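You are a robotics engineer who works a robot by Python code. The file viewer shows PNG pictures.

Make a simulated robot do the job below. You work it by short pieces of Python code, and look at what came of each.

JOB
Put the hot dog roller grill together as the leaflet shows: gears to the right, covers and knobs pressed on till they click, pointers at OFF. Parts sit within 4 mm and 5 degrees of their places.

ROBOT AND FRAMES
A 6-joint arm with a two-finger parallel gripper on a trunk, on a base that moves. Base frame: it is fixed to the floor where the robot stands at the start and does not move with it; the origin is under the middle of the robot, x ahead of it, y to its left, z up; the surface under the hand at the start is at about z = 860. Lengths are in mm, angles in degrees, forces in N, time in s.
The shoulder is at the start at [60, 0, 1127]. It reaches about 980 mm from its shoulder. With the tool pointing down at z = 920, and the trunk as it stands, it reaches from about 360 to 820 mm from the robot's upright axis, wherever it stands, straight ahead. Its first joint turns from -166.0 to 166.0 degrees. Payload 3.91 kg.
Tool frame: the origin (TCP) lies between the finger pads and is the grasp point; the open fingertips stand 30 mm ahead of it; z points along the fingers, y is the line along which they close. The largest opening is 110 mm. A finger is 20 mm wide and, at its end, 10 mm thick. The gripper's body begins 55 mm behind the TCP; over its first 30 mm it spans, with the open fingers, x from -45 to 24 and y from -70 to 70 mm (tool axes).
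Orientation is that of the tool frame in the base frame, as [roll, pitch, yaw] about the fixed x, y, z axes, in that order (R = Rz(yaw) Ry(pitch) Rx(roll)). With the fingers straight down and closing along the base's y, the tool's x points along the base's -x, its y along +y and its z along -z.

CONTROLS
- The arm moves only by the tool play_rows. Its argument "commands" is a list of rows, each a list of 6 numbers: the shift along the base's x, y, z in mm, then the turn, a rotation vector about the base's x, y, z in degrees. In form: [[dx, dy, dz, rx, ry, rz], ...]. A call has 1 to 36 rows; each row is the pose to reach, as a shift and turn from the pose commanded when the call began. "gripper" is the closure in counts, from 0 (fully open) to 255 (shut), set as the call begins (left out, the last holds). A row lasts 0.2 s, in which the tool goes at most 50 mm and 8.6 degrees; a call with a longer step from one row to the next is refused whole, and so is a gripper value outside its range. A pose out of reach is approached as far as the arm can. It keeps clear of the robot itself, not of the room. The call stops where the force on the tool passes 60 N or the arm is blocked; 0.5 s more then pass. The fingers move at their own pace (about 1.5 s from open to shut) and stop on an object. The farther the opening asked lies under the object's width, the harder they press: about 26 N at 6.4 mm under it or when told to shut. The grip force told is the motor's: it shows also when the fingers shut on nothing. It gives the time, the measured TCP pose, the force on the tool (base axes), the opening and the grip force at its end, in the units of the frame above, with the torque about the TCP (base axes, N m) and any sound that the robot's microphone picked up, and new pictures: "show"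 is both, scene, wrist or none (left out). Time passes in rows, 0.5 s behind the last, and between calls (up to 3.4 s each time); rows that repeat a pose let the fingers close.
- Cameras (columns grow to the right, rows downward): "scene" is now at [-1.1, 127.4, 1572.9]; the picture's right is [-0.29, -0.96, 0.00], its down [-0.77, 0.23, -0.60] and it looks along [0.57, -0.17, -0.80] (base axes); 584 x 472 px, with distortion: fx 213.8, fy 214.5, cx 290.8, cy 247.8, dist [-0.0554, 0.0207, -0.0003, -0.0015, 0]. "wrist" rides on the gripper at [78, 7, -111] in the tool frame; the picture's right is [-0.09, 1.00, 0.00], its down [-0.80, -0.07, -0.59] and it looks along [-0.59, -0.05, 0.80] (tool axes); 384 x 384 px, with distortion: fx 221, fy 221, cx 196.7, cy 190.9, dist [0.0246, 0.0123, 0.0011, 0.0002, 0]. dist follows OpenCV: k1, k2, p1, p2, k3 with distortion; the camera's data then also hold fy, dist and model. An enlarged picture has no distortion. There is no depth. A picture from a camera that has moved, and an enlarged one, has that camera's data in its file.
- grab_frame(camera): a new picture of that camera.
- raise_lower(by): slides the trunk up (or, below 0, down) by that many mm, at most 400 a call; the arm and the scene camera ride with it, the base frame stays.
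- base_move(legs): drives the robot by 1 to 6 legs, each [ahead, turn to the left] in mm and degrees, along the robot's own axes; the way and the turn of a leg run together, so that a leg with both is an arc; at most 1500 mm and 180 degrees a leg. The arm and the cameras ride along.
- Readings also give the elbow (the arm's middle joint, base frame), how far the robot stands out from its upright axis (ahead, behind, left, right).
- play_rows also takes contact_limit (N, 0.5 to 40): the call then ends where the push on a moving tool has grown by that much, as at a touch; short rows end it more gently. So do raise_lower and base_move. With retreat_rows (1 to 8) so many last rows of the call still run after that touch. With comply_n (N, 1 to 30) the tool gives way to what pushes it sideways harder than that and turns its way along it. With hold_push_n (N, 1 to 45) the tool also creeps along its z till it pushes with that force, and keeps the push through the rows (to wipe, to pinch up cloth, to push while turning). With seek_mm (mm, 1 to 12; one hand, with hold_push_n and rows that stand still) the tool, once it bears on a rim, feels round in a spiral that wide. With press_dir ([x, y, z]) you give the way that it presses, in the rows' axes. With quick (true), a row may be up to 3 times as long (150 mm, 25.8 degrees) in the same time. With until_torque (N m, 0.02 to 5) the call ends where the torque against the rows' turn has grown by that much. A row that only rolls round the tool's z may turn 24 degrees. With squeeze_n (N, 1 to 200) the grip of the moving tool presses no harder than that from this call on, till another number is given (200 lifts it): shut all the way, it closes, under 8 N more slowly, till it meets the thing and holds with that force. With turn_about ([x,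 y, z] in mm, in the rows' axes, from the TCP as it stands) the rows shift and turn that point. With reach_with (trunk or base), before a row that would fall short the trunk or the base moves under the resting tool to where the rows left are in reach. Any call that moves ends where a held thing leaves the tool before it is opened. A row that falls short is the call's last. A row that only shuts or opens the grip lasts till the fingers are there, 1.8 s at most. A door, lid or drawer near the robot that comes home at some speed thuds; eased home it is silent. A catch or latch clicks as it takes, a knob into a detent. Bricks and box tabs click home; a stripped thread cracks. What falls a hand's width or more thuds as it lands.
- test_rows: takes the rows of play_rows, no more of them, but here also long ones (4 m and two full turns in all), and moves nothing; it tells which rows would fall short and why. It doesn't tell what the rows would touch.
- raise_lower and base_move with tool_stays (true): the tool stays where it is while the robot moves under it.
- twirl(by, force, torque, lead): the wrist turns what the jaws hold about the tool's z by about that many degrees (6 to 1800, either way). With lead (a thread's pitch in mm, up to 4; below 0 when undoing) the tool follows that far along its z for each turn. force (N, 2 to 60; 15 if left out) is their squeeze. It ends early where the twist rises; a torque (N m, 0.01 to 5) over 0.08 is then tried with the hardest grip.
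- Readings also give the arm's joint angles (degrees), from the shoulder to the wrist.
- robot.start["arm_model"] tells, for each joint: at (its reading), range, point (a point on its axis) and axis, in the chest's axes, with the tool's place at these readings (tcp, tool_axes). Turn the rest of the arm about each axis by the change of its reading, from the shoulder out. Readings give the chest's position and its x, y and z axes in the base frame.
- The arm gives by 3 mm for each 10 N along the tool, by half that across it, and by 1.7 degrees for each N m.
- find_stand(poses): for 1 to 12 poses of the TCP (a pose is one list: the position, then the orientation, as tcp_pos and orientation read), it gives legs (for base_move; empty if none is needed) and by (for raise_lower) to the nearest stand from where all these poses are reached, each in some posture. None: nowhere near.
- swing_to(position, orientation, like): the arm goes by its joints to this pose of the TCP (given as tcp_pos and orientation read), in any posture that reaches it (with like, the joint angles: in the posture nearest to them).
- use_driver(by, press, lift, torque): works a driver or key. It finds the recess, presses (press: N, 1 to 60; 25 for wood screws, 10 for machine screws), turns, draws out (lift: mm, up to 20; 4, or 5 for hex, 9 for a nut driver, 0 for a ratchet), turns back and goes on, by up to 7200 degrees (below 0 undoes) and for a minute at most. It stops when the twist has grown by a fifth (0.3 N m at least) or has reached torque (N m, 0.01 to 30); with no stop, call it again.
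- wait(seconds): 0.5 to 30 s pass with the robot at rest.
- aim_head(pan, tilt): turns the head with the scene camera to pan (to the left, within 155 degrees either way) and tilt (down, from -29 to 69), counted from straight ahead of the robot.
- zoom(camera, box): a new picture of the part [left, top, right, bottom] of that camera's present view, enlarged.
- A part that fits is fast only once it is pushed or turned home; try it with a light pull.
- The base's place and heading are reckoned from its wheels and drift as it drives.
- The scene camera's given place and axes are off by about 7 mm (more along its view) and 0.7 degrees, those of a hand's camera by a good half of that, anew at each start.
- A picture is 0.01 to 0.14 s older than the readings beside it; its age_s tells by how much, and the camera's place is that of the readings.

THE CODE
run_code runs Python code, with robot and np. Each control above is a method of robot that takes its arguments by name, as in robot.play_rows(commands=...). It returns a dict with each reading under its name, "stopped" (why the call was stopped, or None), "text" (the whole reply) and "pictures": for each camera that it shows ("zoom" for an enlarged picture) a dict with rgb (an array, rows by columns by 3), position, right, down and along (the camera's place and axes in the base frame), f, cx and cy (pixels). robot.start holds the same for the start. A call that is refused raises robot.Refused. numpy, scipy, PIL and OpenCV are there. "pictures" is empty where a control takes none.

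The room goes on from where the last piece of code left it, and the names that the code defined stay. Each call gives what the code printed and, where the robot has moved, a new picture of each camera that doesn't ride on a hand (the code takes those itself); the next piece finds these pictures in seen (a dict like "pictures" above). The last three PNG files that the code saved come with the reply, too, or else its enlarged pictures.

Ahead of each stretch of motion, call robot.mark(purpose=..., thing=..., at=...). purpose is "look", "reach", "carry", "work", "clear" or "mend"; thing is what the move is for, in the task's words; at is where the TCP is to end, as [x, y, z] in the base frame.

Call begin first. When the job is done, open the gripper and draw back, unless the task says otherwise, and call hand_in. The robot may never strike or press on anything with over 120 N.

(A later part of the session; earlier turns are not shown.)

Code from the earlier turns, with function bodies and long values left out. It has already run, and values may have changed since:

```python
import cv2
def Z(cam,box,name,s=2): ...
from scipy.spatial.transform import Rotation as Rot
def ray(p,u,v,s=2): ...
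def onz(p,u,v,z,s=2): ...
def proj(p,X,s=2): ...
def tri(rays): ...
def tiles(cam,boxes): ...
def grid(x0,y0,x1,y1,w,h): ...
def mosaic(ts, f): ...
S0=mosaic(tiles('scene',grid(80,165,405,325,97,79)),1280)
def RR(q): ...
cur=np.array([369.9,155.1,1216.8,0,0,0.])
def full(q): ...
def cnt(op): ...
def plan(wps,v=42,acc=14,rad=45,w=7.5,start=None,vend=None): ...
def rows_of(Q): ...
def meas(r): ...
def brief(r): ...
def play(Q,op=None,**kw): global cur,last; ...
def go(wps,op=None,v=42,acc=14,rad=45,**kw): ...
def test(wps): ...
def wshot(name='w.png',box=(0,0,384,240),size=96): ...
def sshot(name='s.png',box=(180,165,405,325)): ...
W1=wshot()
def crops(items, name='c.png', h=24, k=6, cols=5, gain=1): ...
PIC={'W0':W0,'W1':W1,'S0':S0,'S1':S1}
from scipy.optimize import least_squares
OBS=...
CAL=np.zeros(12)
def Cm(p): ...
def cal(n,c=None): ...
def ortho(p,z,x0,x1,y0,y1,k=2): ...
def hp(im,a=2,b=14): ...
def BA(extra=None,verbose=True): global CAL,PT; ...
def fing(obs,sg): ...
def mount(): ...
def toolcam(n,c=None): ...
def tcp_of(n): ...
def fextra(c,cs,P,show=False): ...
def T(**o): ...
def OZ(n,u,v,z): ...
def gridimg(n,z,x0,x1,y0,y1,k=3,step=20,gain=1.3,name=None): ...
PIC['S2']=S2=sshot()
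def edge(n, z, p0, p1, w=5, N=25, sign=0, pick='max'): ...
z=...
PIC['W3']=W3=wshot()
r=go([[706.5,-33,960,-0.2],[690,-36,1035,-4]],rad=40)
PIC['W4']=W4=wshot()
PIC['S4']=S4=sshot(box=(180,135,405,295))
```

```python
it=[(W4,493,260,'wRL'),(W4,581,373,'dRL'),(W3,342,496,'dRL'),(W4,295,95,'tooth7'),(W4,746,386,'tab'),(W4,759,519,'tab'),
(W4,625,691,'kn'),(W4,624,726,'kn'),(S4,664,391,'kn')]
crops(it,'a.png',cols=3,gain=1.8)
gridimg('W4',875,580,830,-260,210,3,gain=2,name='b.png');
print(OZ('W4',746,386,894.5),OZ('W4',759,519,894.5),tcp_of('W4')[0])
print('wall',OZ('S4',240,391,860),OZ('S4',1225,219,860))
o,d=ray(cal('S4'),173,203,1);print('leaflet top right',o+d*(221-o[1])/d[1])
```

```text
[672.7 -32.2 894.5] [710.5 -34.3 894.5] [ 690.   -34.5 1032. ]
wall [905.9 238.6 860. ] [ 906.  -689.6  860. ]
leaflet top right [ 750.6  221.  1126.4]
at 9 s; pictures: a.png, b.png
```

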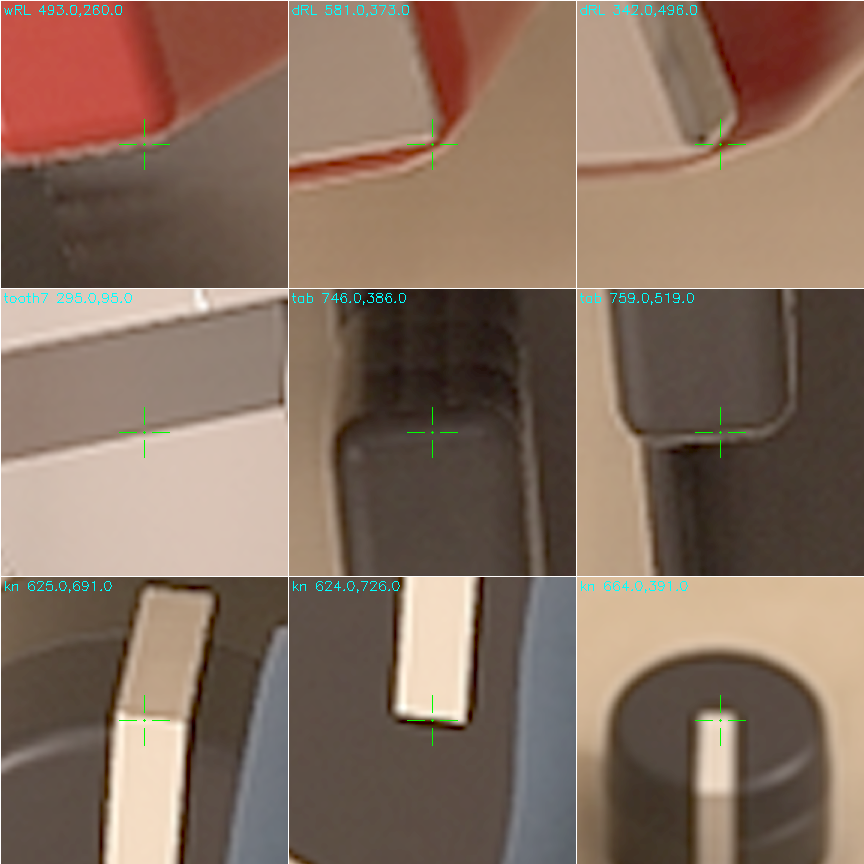

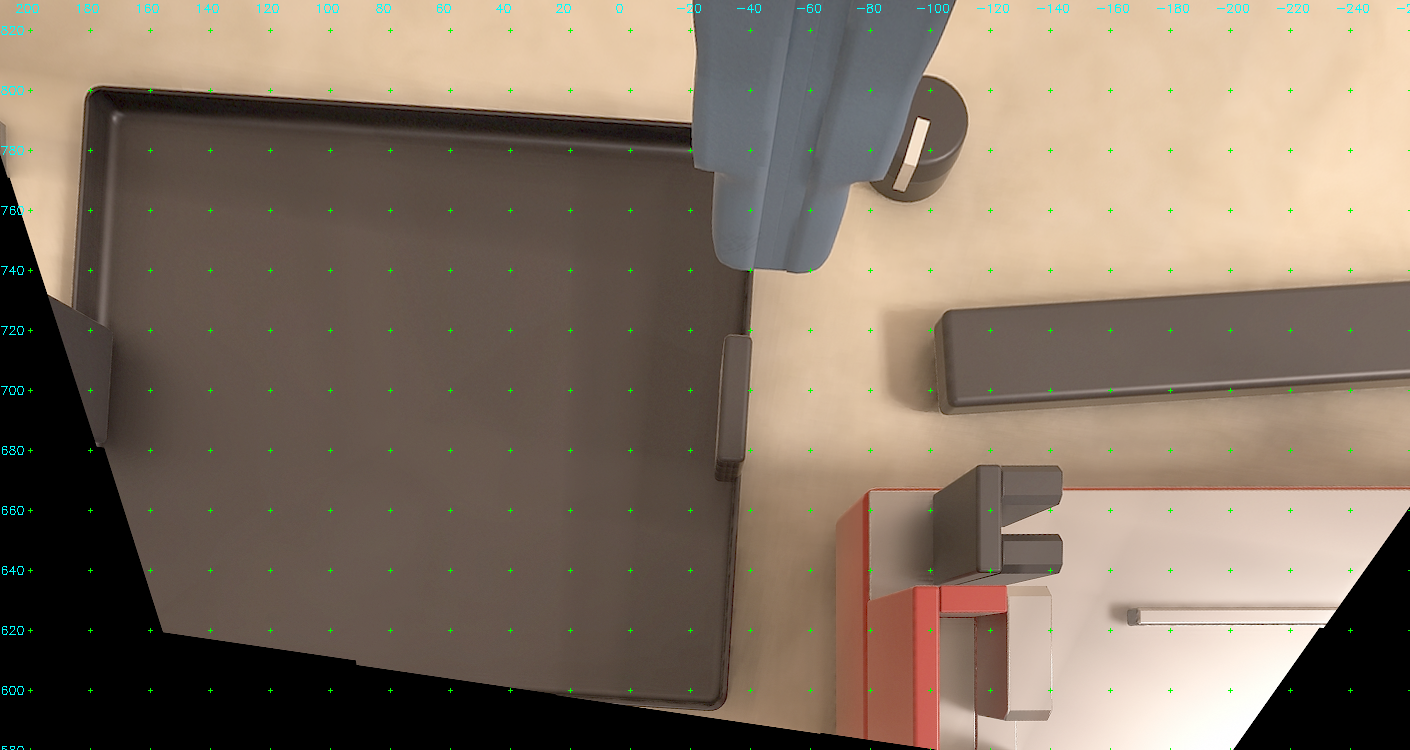

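```python
VE={}
def cal(n,c=None,ve=None):
    c=CAL if c is None else c; ve=VE if ve is None else ve
    p=PIC[n];e=c[:6] if n[0]=='W' else c[6:12]
    e=e+ve.get(n,0)
    if 'M' not in p: p['M']=Cm(p)
    M=p['M'];q=dict(p);q['position']=p['position']+M@e[:3]
    M=M@Rot.from_rotvec(e[3:],degrees=True).as_matrix()
    q['right'],q['down'],q['along']=M.T;return q
def BA(extra=None,verbose=True):
    global CAL,PT,VE
    names=list(OBS);vs=sorted({k for o in OBS.values() for k in o})
    def res(x,show=False):
        c=x[:12];ve={n:x[12+6*i:18+6*i] for i,n in enumerate(vs)}
        cs={n:cal(n,c,ve) for n in vs};out=[];P={}
        for n in names:
            X,_=tri([ray(cs[k],*uv,1) for k,uv in OBS[n].items()]);P[n]=X
            e=[(proj(cs[k],X,1)[0]-uv) for k,uv in OBS[n].items()]
            sg=[np.hypot(.5,.15*cs[k]['f']/np.linalg.norm(X-cs[k]['position'])) for k in OBS[n]]
            out+=list(np.ravel(np.array(e)/np.array(sg)[:,None]))
            if show: print(n,X,dict(zip(OBS[n],[round(float(np.linalg.norm(x)),1) for x in e])))
        out+=list(c/np.array([3,3,4,.5,.5,.5,5,5,9,.6,.6,.6]))
        for n in vs: out+=list(ve[n]/(np.array([.35,.35,.35,.06,.06,.06]) if n[0]=='W' else np.array([.3,.3,.3,.03,.03,.03])))
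        if extra: out+=list(extra(c,cs,P))
        return (np.array(out),P,ve) if show is not False else np.array(out)
    s=least_squares(res,np.r_[CAL,np.ravel([VE.get(n,np.zeros(6)) for n in vs])],loss='soft_l1',f_scale=2,max_nfev=12);CAL=s.x[:12]
    _,PT,VE=res(s.x,verbose or None)
    print('CAL',CAL.round(2).tolist(),'sd',np.sqrt(np.diag(np.linalg.inv(s.jac.T@s.jac)))[:12].round(2).tolist())
    if verbose: print({n:v.round(2).tolist() for n,v in VE.items()})
OBS['wRL']['W4']=(496.5,258.3);OBS['dRL']['W4']=(582,372);OBS['dRL']['W3']=(342.5,494.5);OBS['tooth7']['W4']=(294.5,95)
OBS['kn1c']={'W4':(624,725.7),'S4':(663.4,389.5)};OBS['kn1t']={'W4':(626,690),'S4':(663.3,403.3)}
MT=mount();BA(fextra)
a=OZ('W4',746,383,PT['tab'][2]-.5);b=OZ('W4',757.5,520,PT['tab'][2]-.5);print(a,b)
e=edge('W4',875,(790,-15),(800,170));print(e)
c=(a+b)/2;yw=e[2]-90;print(c,yw)
robot.mark(purpose='mend',thing='drip tray (grip its tab again, deeper)',at=[float(c[0]),float(c[1]),895])
r=go([[c[0],c[1],905,yw]],op=26)
r=go([[c[0],c[1],895,yw]],v=4,contact_limit=3)
```

```text
deckFL [327.2 -70.1 920.4] {'W0': 0.1, 'W1': 0.1, 'S1': 0.0}
O1 [ 350.1 -110.5  922.5] {'W0': 0.4, 'W1': 0.3, 'S1': 0.4}
wallFLtop [377.9 -69.2 969.8] {'W0': 0.4, 'W1': 0.6, 'S1': 0.4}
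shaftL [ 350.  -146.3  933.3] {'W0': 0.3, 'W1': 0.6, 'S1': 0.2}
lk1 [612.9 237.6 879.4] {'W0': 0.1, 'W1': 0.1, 'S1': 0.2}
lk2 [611.2 318.3 880. ] {'W0': 0.3, 'W1': 0.1, 'S1': 0.3}
lk0 [609.7 228.1 875.2] {'W0': 0.3, 'W1': 0.1, 'S1': 0.2}
lk3 [608.3 326.9 875.4] {'W0': 0.1, 'W1': 0.1, 'S1': 0.1}
rackfr [517.1  73.2 870. ] {'W0': 0.3, 'W1': 0.4}
wRL [626.6 -69.4 968.7] {'W2': 0.6, 'S1': 0.4, 'W0': 0.5, 'W4': 0.4}
dRL [657.2 -69.7 921.6] {'W2': 1.0, 'W0': 0.1, 'W4': 0.9, 'W3': 1.1}
tab [687.2 -32.7 897.2] {'W2': 0.3, 'S1': 0.2, 'W0': 0.1, 'W1': 0.2}
tooth7 [599.3 -94.7 968.3] {'W2': 0.8, 'W1': 0.3, 'S2': 0.2, 'W4': 1.5}
kn1c [781.3 -94.2 889.9] {'W4': 0.1, 'S4': 0.1}
kn1t [768.4 -90.5 887.1] {'W4': 0.2, 'S4': 0.1}
CAL [0.96, 1.57, -3.98, -0.15, 1.02, -0.05, 0.63, 2.63, 1.98, 0.21, 0.08, -0.59] sd [0.32, 0.72, 0.76, 0.1, 0.1, 0.09, 2.11, 2.16, 1.66, 0.15, 0.14, 0.12]
{'S1': [0.01, -0.1, -0.02, 0.02, 0.0, -0.0], 'S2': [-0.03, 0.11, 0.02, -0.02, -0.0, 0.0], 'S4': [0.02, -0.0, -0.0, 0.0, 0.0, 0.0], 'W0': [-0.1, 0.05, 0.33, -0.01, -0.02, -0.01], 'W1': [0.19, -0.06, -0.42, 0.02, 0.06, 0.01], 'W2': [-0.32, 0.25, 0.38, -0.03, -0.03, -0.01], 'W3': [0.6, -0.23, 0.15, 0.01, 0.03, 0.01], 'W4': [-0.29, 0.01, -0.5, 0.02, -0.01, -0.02]}
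[671.6 -32.2 896.7] [710.3 -35.  896.7]
(array([790.6, -15. ]), array([802.6, 169.9]), 86.27, 0.04)
[690.9 -33.6 896.7] -3.730000000000004
t 10.9 pose [691.9 -33.5 905.5  -4.   -0.1   0.3] F [-0.2, -0.2, 0.0] T [0.0, 0.0, -0.01] op 25.6 g 0.1 stop: None {"joints allow a turn about the tool's z of": [170.0, -170.0]}
t 12.0 pose [692.  -35.4 895.4  -4.   -0.1   0.3] F [-0.5, -0.6, 0.2] T [-0.02, -0.01, 0.0] op 25.6 g 0.0 stop: None {"joints allow a turn about the tool's z of": [170.0, -170.0]}
at 12 s; pictures: scene
```

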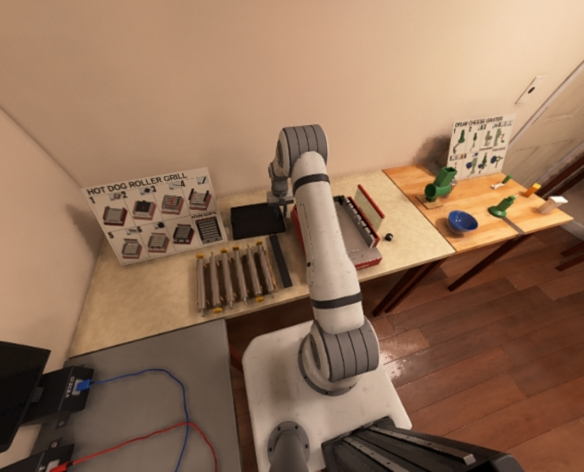

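```python
r=play([cur]*3,op=0)
Q=list(plan([cur+[0,0,12,0,0,0]],v=3,acc=1.5));r=play(Q+[Q[-1]]*3)
PIC['W5']=W5=wshot();PIC['S5']=S5=sshot(box=(215,165,312,244))
```

```text
t 13.3 pose [691.6 -35.2 895.2  -3.8  -0.1  -0.1] F [0.5, 0.2, 0.5] T [0.16, -0.22, -0.01] op 8.7 g 26.0 stop: None {'mean force': [0.34, 0.13, -0.05], "joints allow a turn about the tool's z of": [170.0, -170.0]}
t 15.4 pose [690.6 -33.3 907.   -3.8  -0.1  -0.1] F [0.0, -0.4, -2.0] T [-0.26, 0.05, -0.01] op 8.7 g 25.8 stop: None {'mean force': [0.1, -0.04, -2.43], "joints allow a turn about the tool's z of": [170.0, -170.0]}
at 15 s; pictures: scene, w.png, s.png
```

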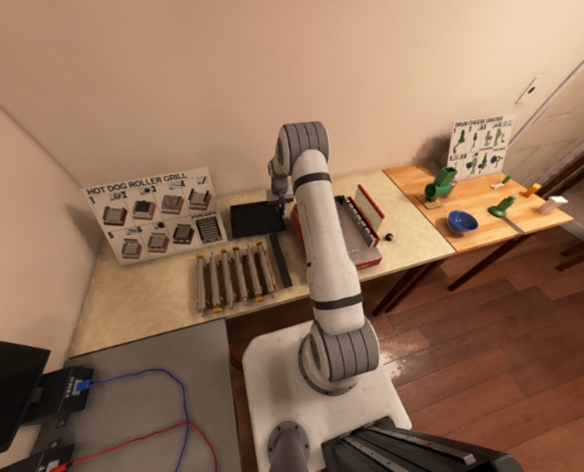

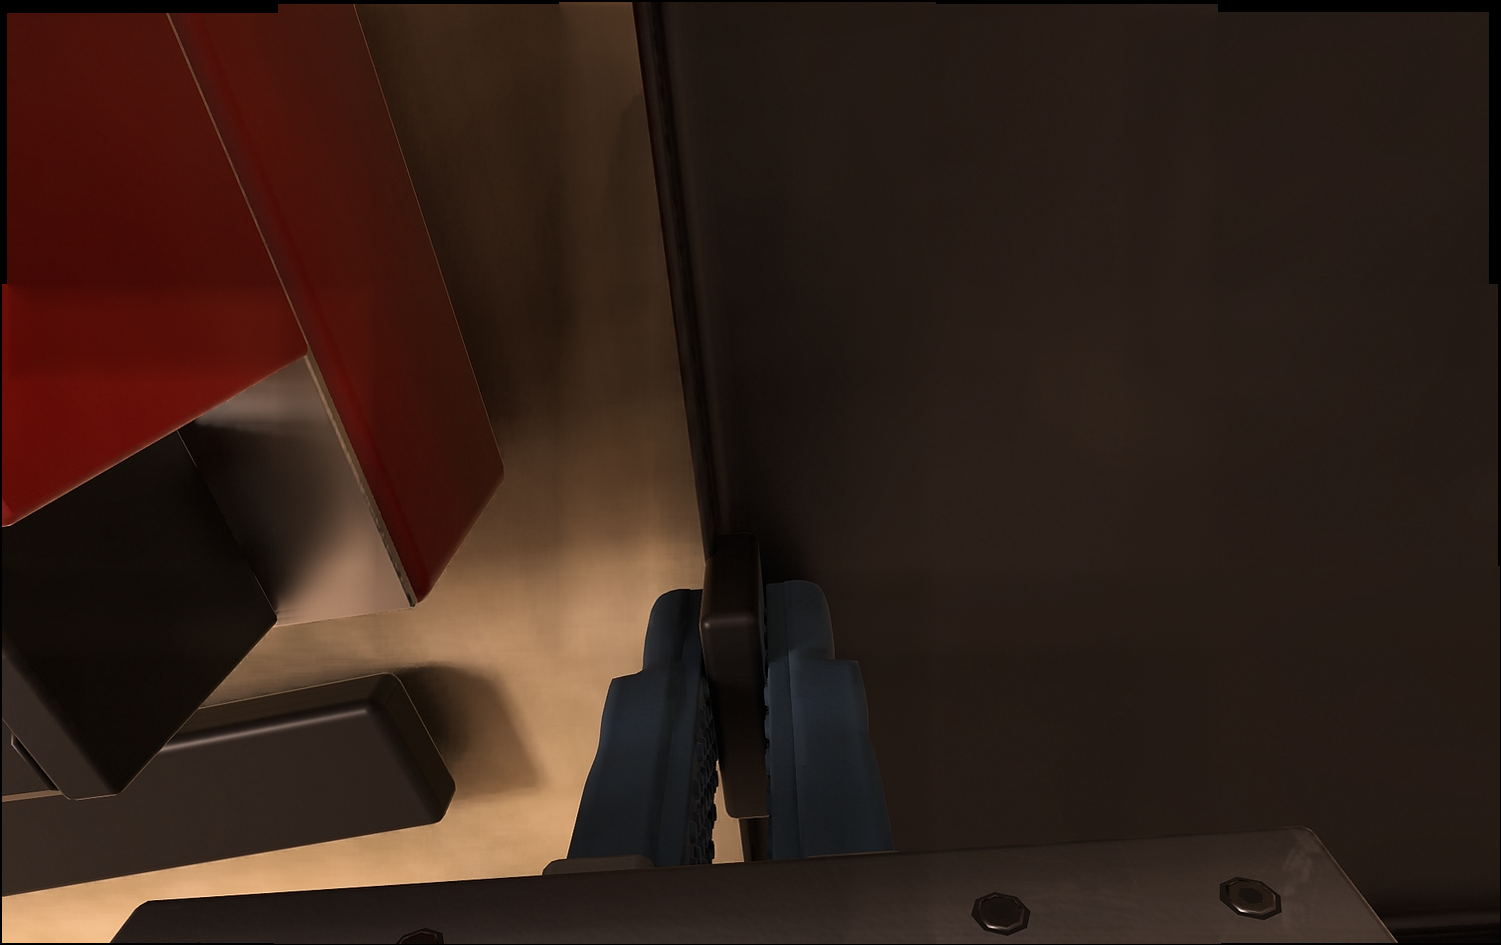

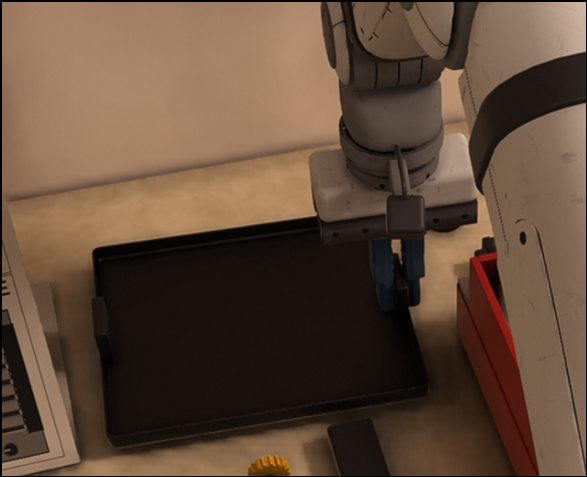

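```python
r=robot.wait(seconds=2);last=r;brief(r)
PIC['W6']=W6=wshot(None);PIC['S6']=S6=sshot(None,box=(215,165,312,244))
crops([(S5,102,335,'a'),(S6,102,335,'b'),(S5,428,390,'a'),(S6,428,390,'b'),(W5,730,620,'a'),(W6,730,620,'b'),(W5,735,545,'a'),(W6,735,545,'b')],'a.png',h=40,k=4,cols=4,gain=2.2)
```

```text
t 17.4 pose [690.6 -33.2 907.   -3.8  -0.1  -0.1] F [-0.4, -0.2, -2.5] T [-0.27, 0.03, -0.02] op 8.7 g 26.2 stop: None {'mean force': [-0.17, 0.01, -2.5]}
at 17 s; pictures: scene, a.png
```

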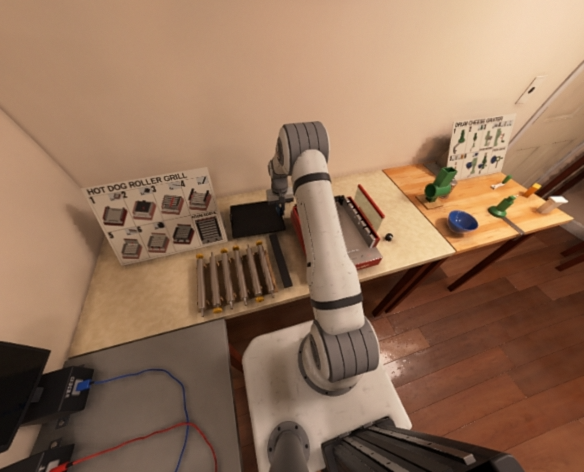

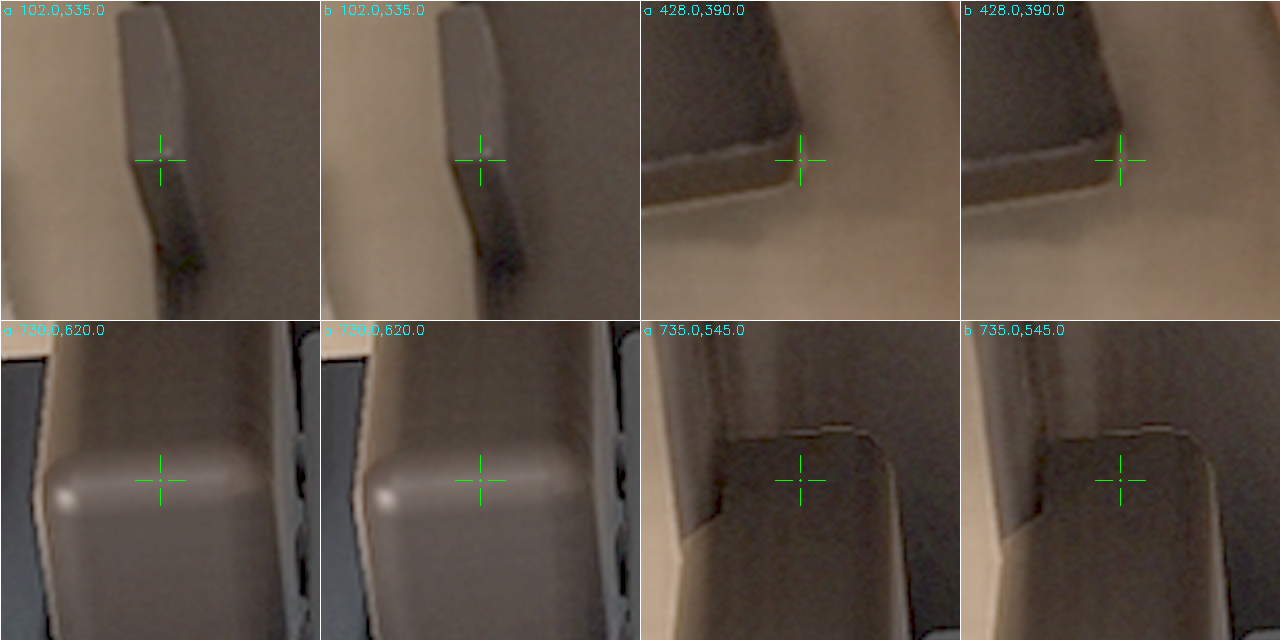

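```python
LOG=[]
robot.mark(purpose='carry',thing='drip tray',at=[392,-202,956])
r=play(plan([[688,-33.6,960,-3.7],[665,-35,1020,-6]],v=6.5,acc=1.5,rad=40,w=2));LOG.append(meas(r)-cur)
PIC['W7']=W7=wshot();PIC['S7']=S7=sshot(box=(200,135,340,260))
```

```text
t 22.4 pose [ 664.6  -36.3 1020.1   -6.    -0.    -0.1] F [-0.3, -1.0, -3.0] T [-0.26, 0.06, 0.0] op 8.7 g 26.1 stop: None {"joints allow a turn about the tool's z of": [170.0, -170.0]}
at 22 s; pictures: scene, w.png, s.png
```

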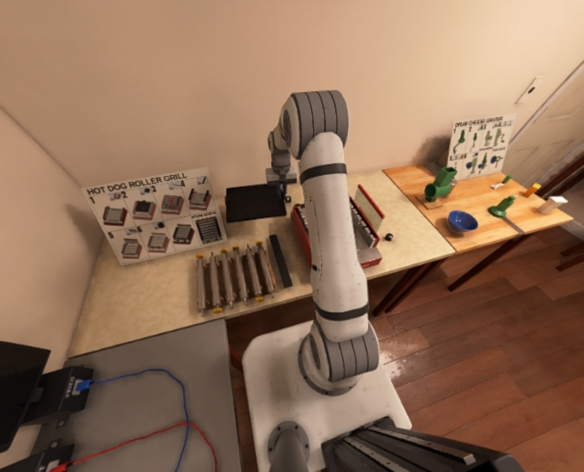

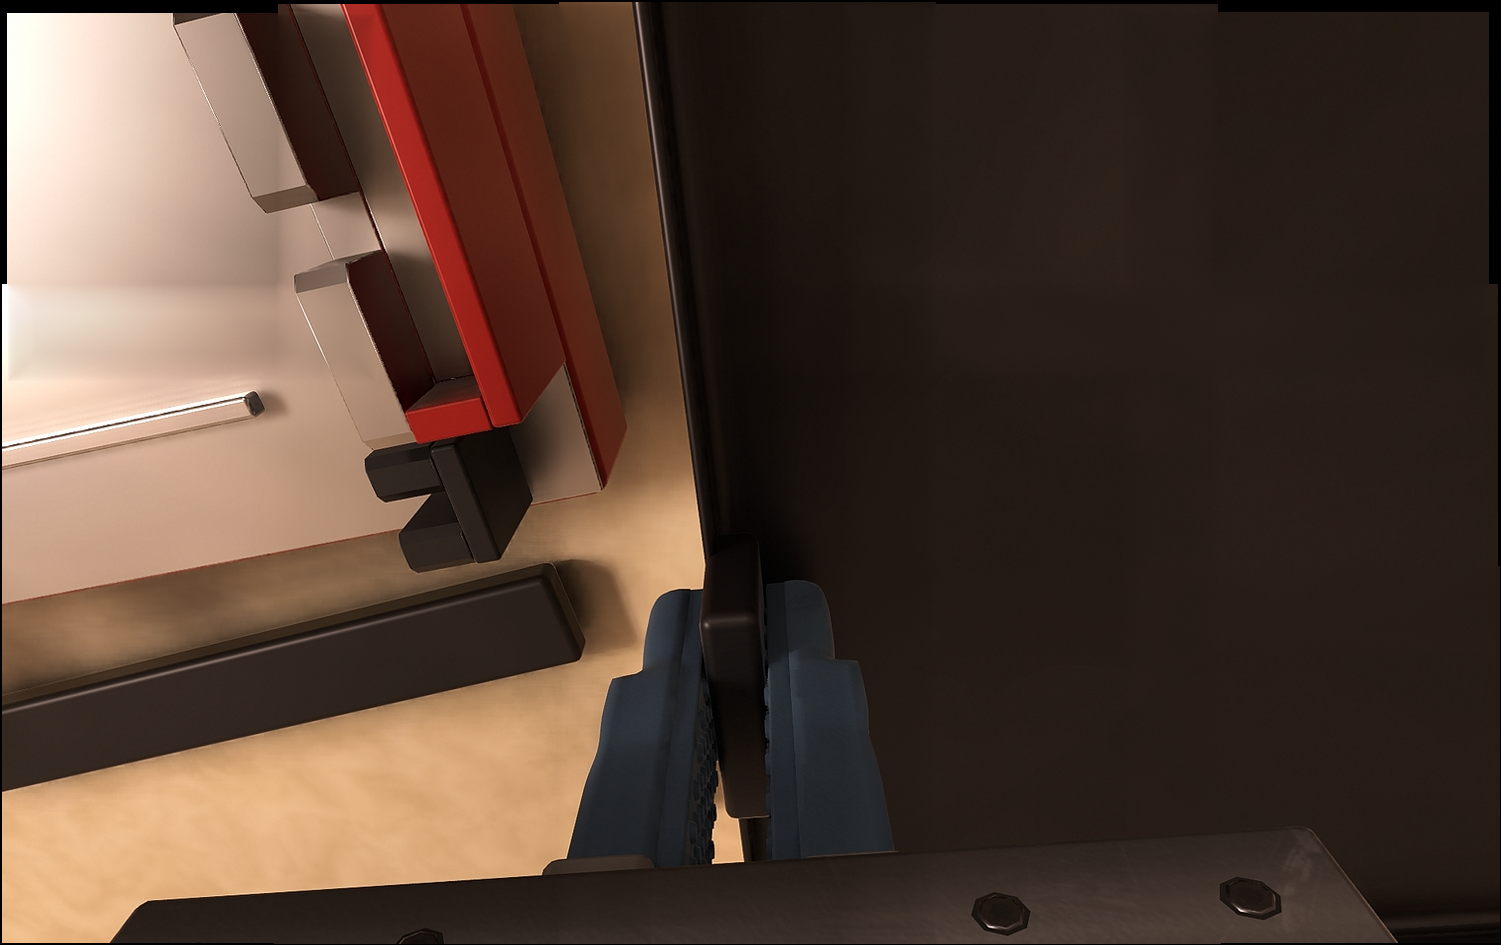

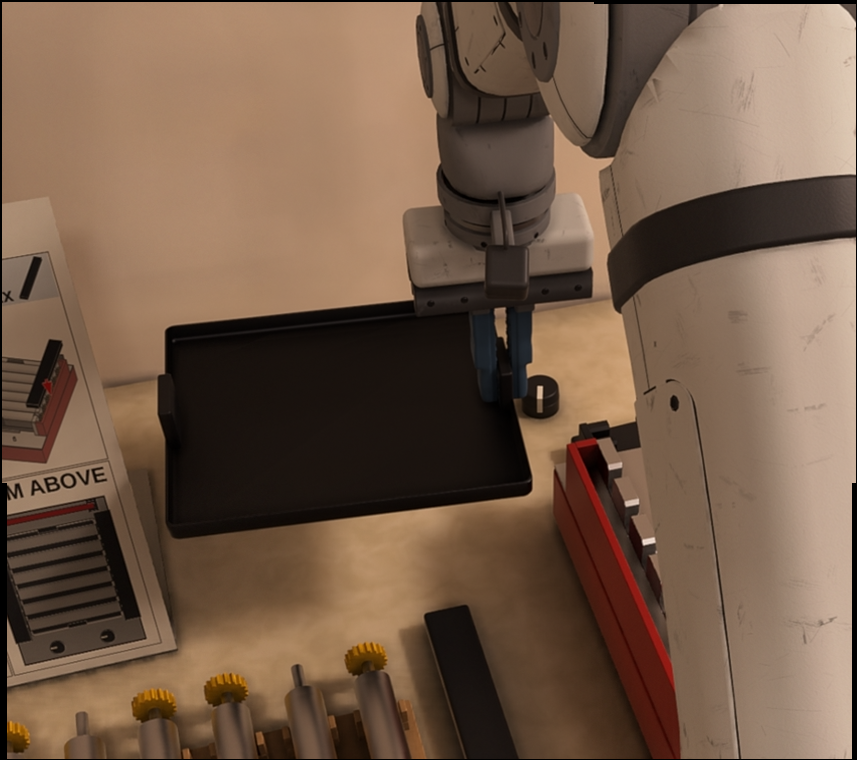

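```python
tc=toolcam('W7')
for z in (-3,-1.5,0):
    a=onz(tc,729,618,z,1);b=onz(tc,747,816,z,1);print(z,a,b,(a+b)/2,a[0]-b[0])
print('rim',onz(tc,633,3,18,1),onz(tc,704,555,18,1),onz(tc,745,858,18,1))
print('far rim',onz(tc,1380,918,18,1),onz(tc,1495,912,18,1))
print('S7',[OZ('S7',*q,1002) for q in [(165,327),(166,526),(531,483)]],OZ('S7',167,413,1021),OZ('S7',164,375,1021))
Q=plan([[392,-201,1020,-90.1]],v=14,acc=2,w=3.2);print(len(Q))
r=play(Q);LOG.append(meas(r)-cur)
PIC['W8']=W8=wshot();PIC['S8']=S8=sshot(box=(260,150,405,295))
```

```text
-3 [20.5  0.3 -3. ] [-16.8  -0.5  -3. ] [ 1.8 -0.1 -3. ] 37.28684800416412
-1.5 [19.7  0.2 -1.5] [-18.1  -0.6  -1.5] [ 0.8 -0.2 -1.5] 37.78667448571419
0 [18.9  0.1  0. ] [-19.4  -0.7   0. ] [-0.3 -0.3  0. ] 38.286500967264246
rim [89.3 -4.2 18. ] [21.  -4.1 18. ] [-46.3  -3.7  18. ]
far rim [-77.2 135.2  18. ] [-77.6 160.2  18. ]
S7 [array([ 782.5,  177.7, 1002. ]), array([ 588.5,  197.4, 1002. ]), array([ 563.3,  -26.7, 1002. ])] [ 668.6  183.9 1021. ] [ 706.4  181.9 1021. ]
34
t 29.4 pose [ 391.1 -200.9 1020.   -89.8   -0.1   -0. ] F [0.6, 0.1, -2.2] T [0.02, 0.23, 0.0] op 8.7 g 25.9 stop: None {"joints allow a turn about the tool's z of": [110.0, -230.0]}
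at 29 s; pictures: scene, w.png, s.png
```

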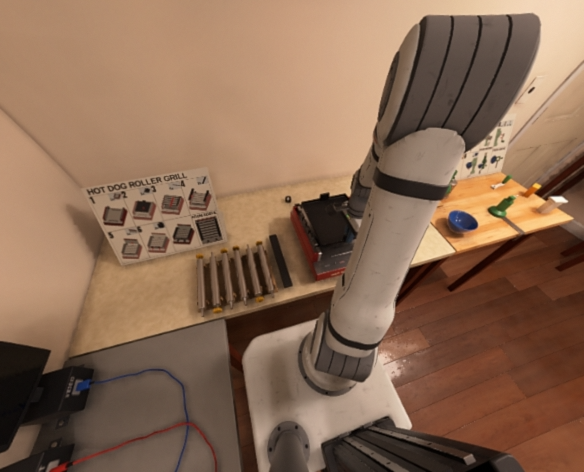

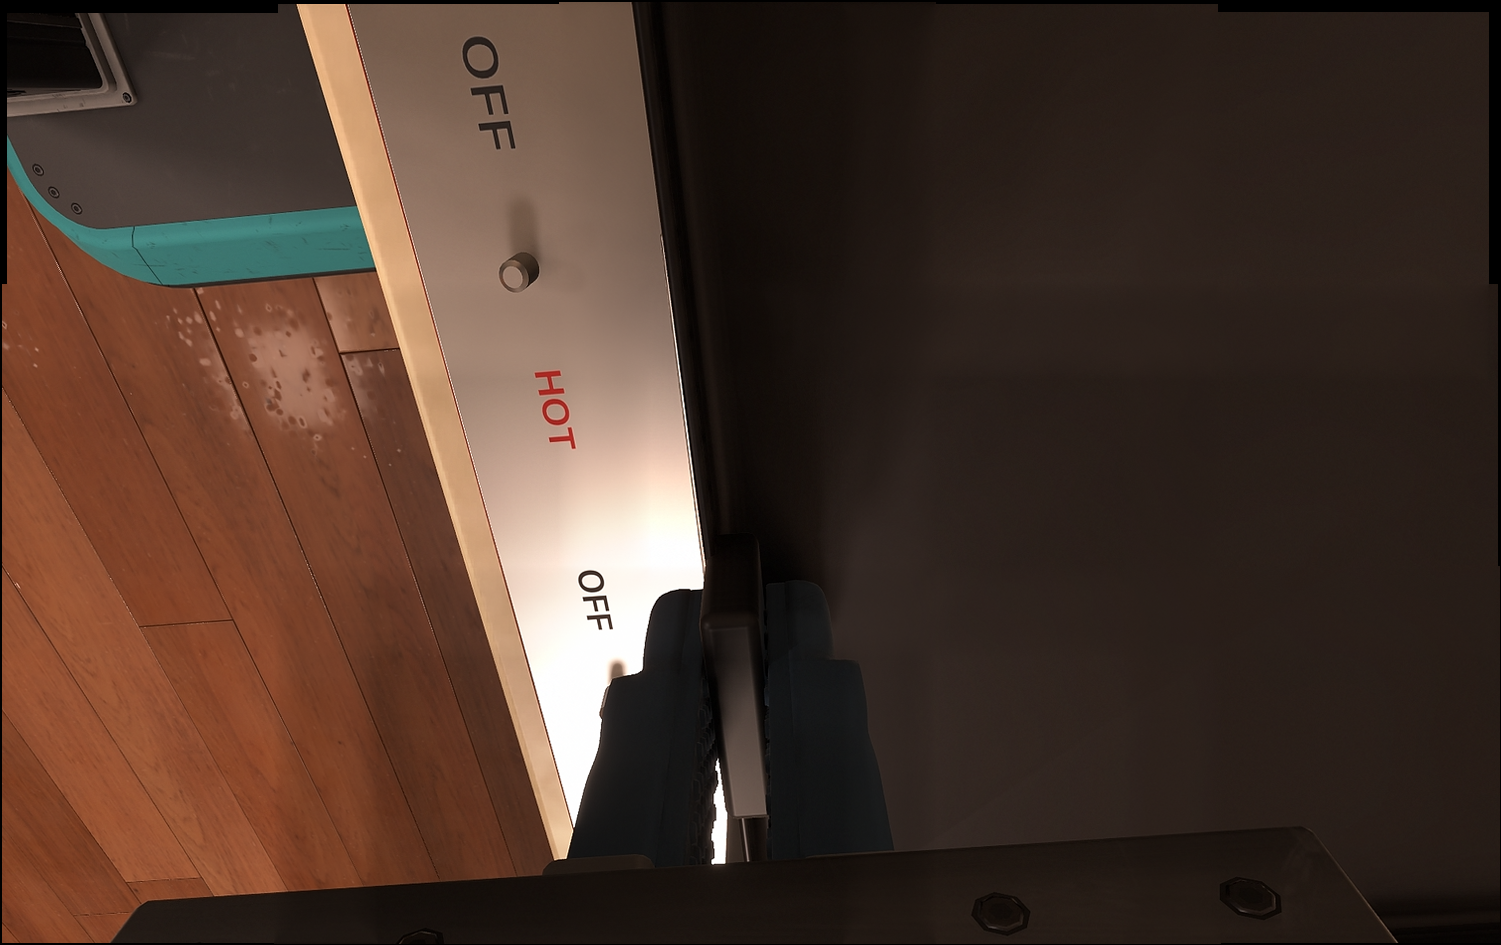

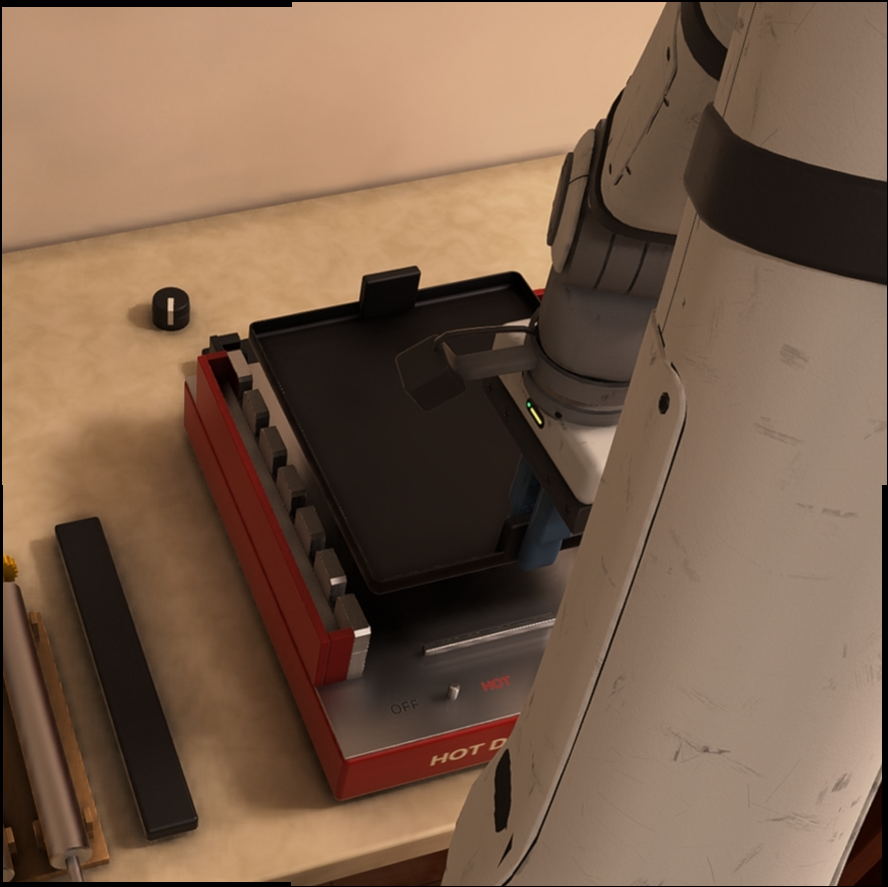

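```python
it=[(W8,480,57,'O1'),(W8,514,276,'sh'),(W8,555.5,411,'H1'),(W1,342,177,'H1'),(W8,591,581,'O2'),(W1,208,189,'O2'),(W1,81,202,'shR'),(S2,1108,552,'shR'),(S0,1682,584,'O2'),(S0,1617,602,'H1'),(S0,1516,626.5,'O1'),(S0,1575,603,'shL'),
(S8,455,687,'shL'),(S8,198.5,358,'wRL'),(S8,322,643,'wFL'),(S8,346,760,'deckFL'),(W7,521,422,'wRL'),(W7,601,489,'dRL'),(W7,322,285,'tooth7'),(S0,1741,562,'shR')]
crops(it,'a.png',cols=5,gain=1.3)
```

```text
at 29 s; pictures: a.png
```

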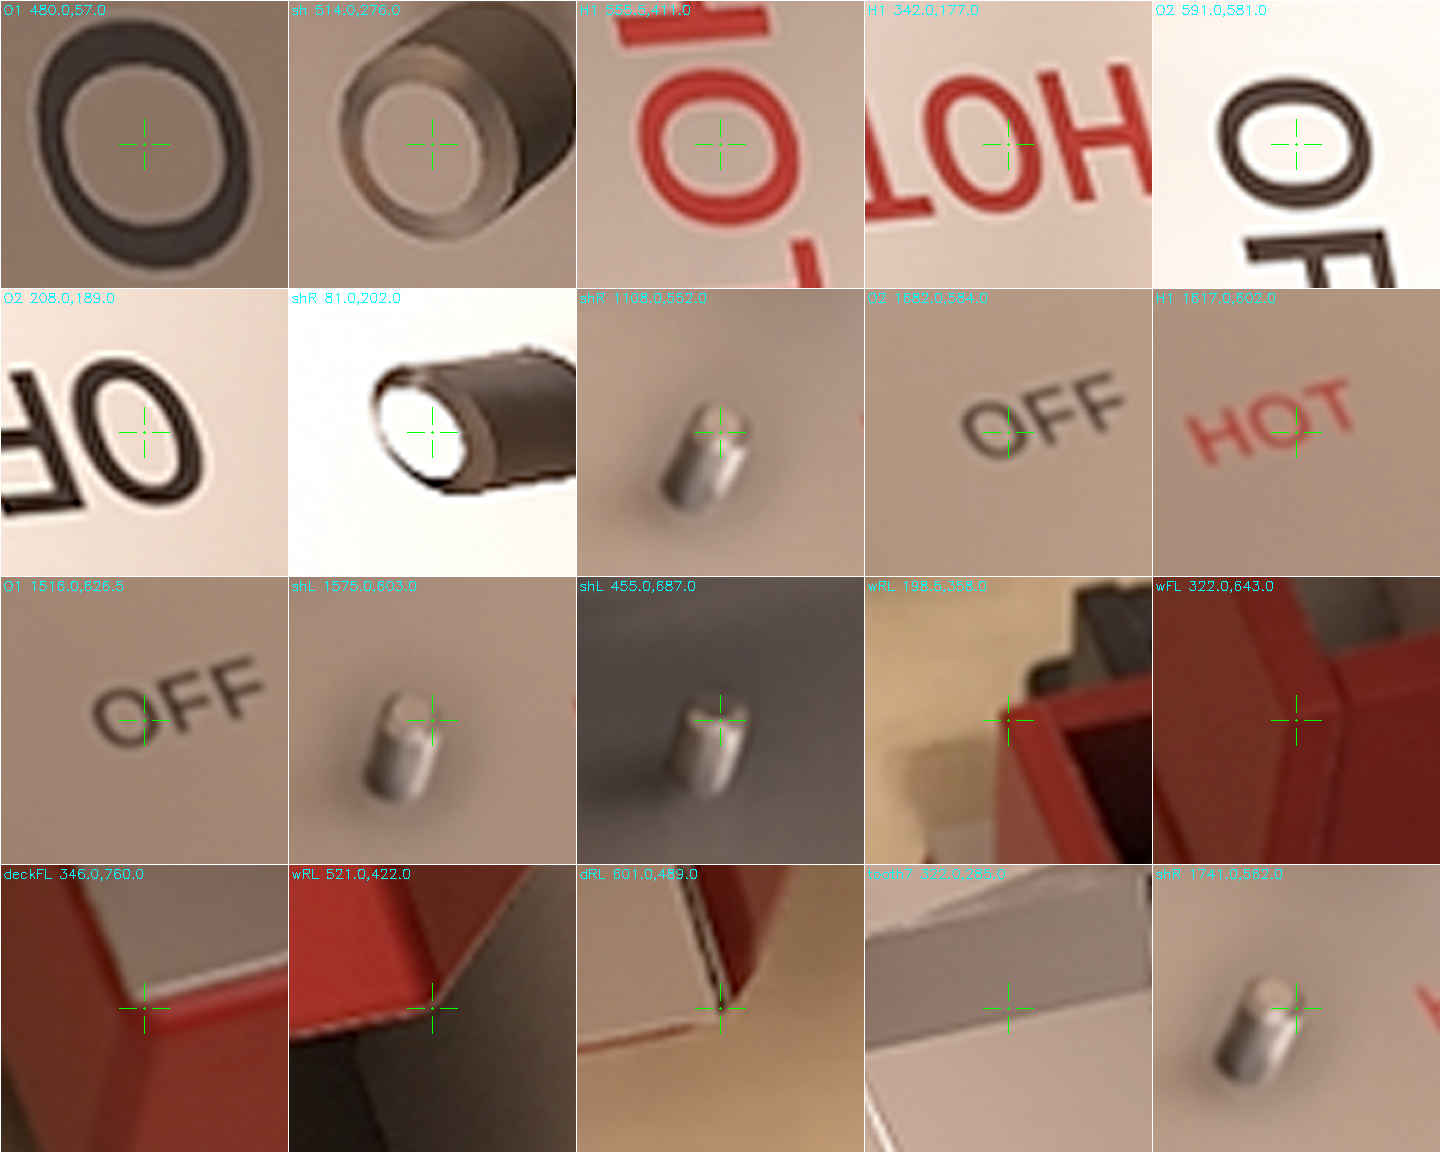

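```python
def add(n,**o): OBS.setdefault(n,{}).update(o)
add('O1',W8=(480,57),S0=(1511.8,626.2));add('shaftL',W8=(512.2,276.5),S0=(1571.3,602),S8=(454.5,685.5))
add('H1',W8=(555.2,411.5),W1=(337.8,177),S0=(1616,600.2));add('O2',W8=(590.7,580.8),W1=(207,188.8),S0=(1679.5,583.7))
add('shaftR',W1=(79.2,202),S2=(1108,550.7),S0=(1737.3,560.4))
add('wRL',S8=(197,356.5),W7=(521,421.5));add('wallFLtop',S8=(321,642.8));add('deckFL',S8=(344.7,759.5));add('dRL',W7=(601,490));add('tooth7',W7=(322,286.8))
def ex2(c,cs,P):
    z=lambda n:P[n][2]
    return np.r_[fextra(c,cs,P),np.array([z('O1')-z('O2'),z('O1')-z('H1'),z('wRL')-z('wallFLtop'),z('deckFL')-z('dRL'),z('shaftL')-z('shaftR')])/.4]
MT=mount();BA(ex2)
print(MT[0].round(2).tolist(),tcp_of('W8')[0],Rot.from_matrix(tcp_of('W8')[1]).as_euler('xyz',degrees=True).round(2).tolist(),LOG)
ZT=(PT['wRL'][2]+PT['wallFLtop'][2])/2;ZD=PT['O1'][2]
gridimg('S0',ZT,360,660,-350,-50,4,name='a.png');gridimg('S8',1002,360,660,-350,-50,4,name='b.png',gain=2.2);gridimg('S0',ZD+5,360,660,-350,-50,4,name='c.png');
```

```text
deckFL [324.9 -70.  919.8] {'W0': 0.3, 'W1': 0.2, 'S1': 0.2, 'S8': 0.3}
O1 [ 347.8 -110.3  921.8] {'W0': 0.2, 'W1': 0.3, 'S1': 0.6, 'W8': 0.7, 'S0': 0.8}
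wallFLtop [375.8 -69.2 968.7] {'W0': 0.5, 'W1': 0.5, 'S1': 0.2, 'S8': 0.2}
shaftL [ 347.6 -146.2  932.8] {'W0': 0.3, 'W1': 0.3, 'S1': 0.2, 'W8': 0.4, 'S0': 0.4, 'S8': 0.3}
lk1 [611.3 237.8 878.6] {'W0': 0.1, 'W1': 0.1, 'S1': 0.2}
lk2 [609.7 318.6 879.1] {'W0': 0.4, 'W1': 0.1, 'S1': 0.3}
lk0 [608.1 228.3 874.4] {'W0': 0.4, 'W1': 0.2, 'S1': 0.3}
lk3 [606.7 327.3 874.5] {'W0': 0.0, 'W1': 0.1, 'S1': 0.0}
rackfr [515.2  73.4 869.1] {'W0': 0.2, 'W1': 0.3}
wRL [624.9 -69.6 967.9] {'W2': 0.3, 'S1': 0.5, 'W0': 0.3, 'W4': 0.6, 'S8': 0.3, 'W7': 0.0}
dRL [655.8 -70.2 920.2] {'W2': 1.3, 'W0': 0.1, 'W4': 0.6, 'W3': 0.6, 'W7': 0.9}
tab [685.7 -32.8 896.3] {'W2': 0.1, 'S1': 0.4, 'W0': 0.3, 'W1': 0.3}
tooth7 [597.5 -94.8 967.9] {'W2': 0.8, 'W1': 0.5, 'S2': 0.3, 'W4': 1.6, 'W7': 0.2}
kn1c [778.6 -94.  891.2] {'W4': 0.1, 'S4': 0.0}
kn1t [765.9 -90.4 888.2] {'W4': 0.2, 'S4': 0.1}
H1 [ 347.8 -176.5  921.6] {'W8': 1.6, 'W1': 1.4, 'S0': 1.3}
O2 [ 347.8 -219.5  921.8] {'W8': 0.5, 'W1': 0.4, 'S0': 0.1}
shaftR [ 347.7 -255.3  932.7] {'W1': 0.3, 'S2': 0.0, 'S0': 0.2}
CAL [1.36, 0.18, -5.03, -0.09, 0.95, -0.01, 2.39, 6.7, 1.41, 0.38, 0.01, -0.57] sd [0.28, 0.61, 0.65, 0.08, 0.08, 0.07, 1.64, 1.66, 1.35, 0.11, 0.11, 0.08]
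{'S0': [-0.03, 0.02, 0.04, -0.0, -0.01, -0.0], 'S1': [0.02, 0.02, -0.07, 0.0, 0.0, -0.0], 'S2': [-0.01, 0.08, 0.04, -0.02, -0.0, -0.0], 'S4': [0.06, -0.02, -0.0, 0.0, 0.01, 0.0], 'S8': [-0.04, -0.08, 0.01, 0.01, -0.01, 0.0], 'W0': [-0.0, 0.05, 0.39, -0.02, -0.01, 0.01], 'W1': [0.09, -0.03, -0.73, 0.02, 0.03, -0.0], 'W2': [-0.65, 0.39, 0.47, -0.05, -0.06, -0.03], 'W3': [0.43, -0.26, 0.1, 0.01, 0.02, 0.01], 'W4': [-0.7, 0.19, -0.45, -0.01, -0.04, -0.04], 'W7': [0.71, -0.74, -0.14, 0.06, 0.06, 0.03], 'W8': [0.31, 0.02, 0.03, -0.0, 0.02, 0.02]}
[78.03, 7.34, -111.01] [ 390.3 -201.  1020.8] [-179.84, 0.05, 90.3] [array([-0.4, -1.3,  0.1, -0. , -0. , -0.1]), array([-0.9,  0.1,  0. ,  0.3, -0.1, -0. ])]
at 29 s; pictures: a.png, b.png, c.png
```

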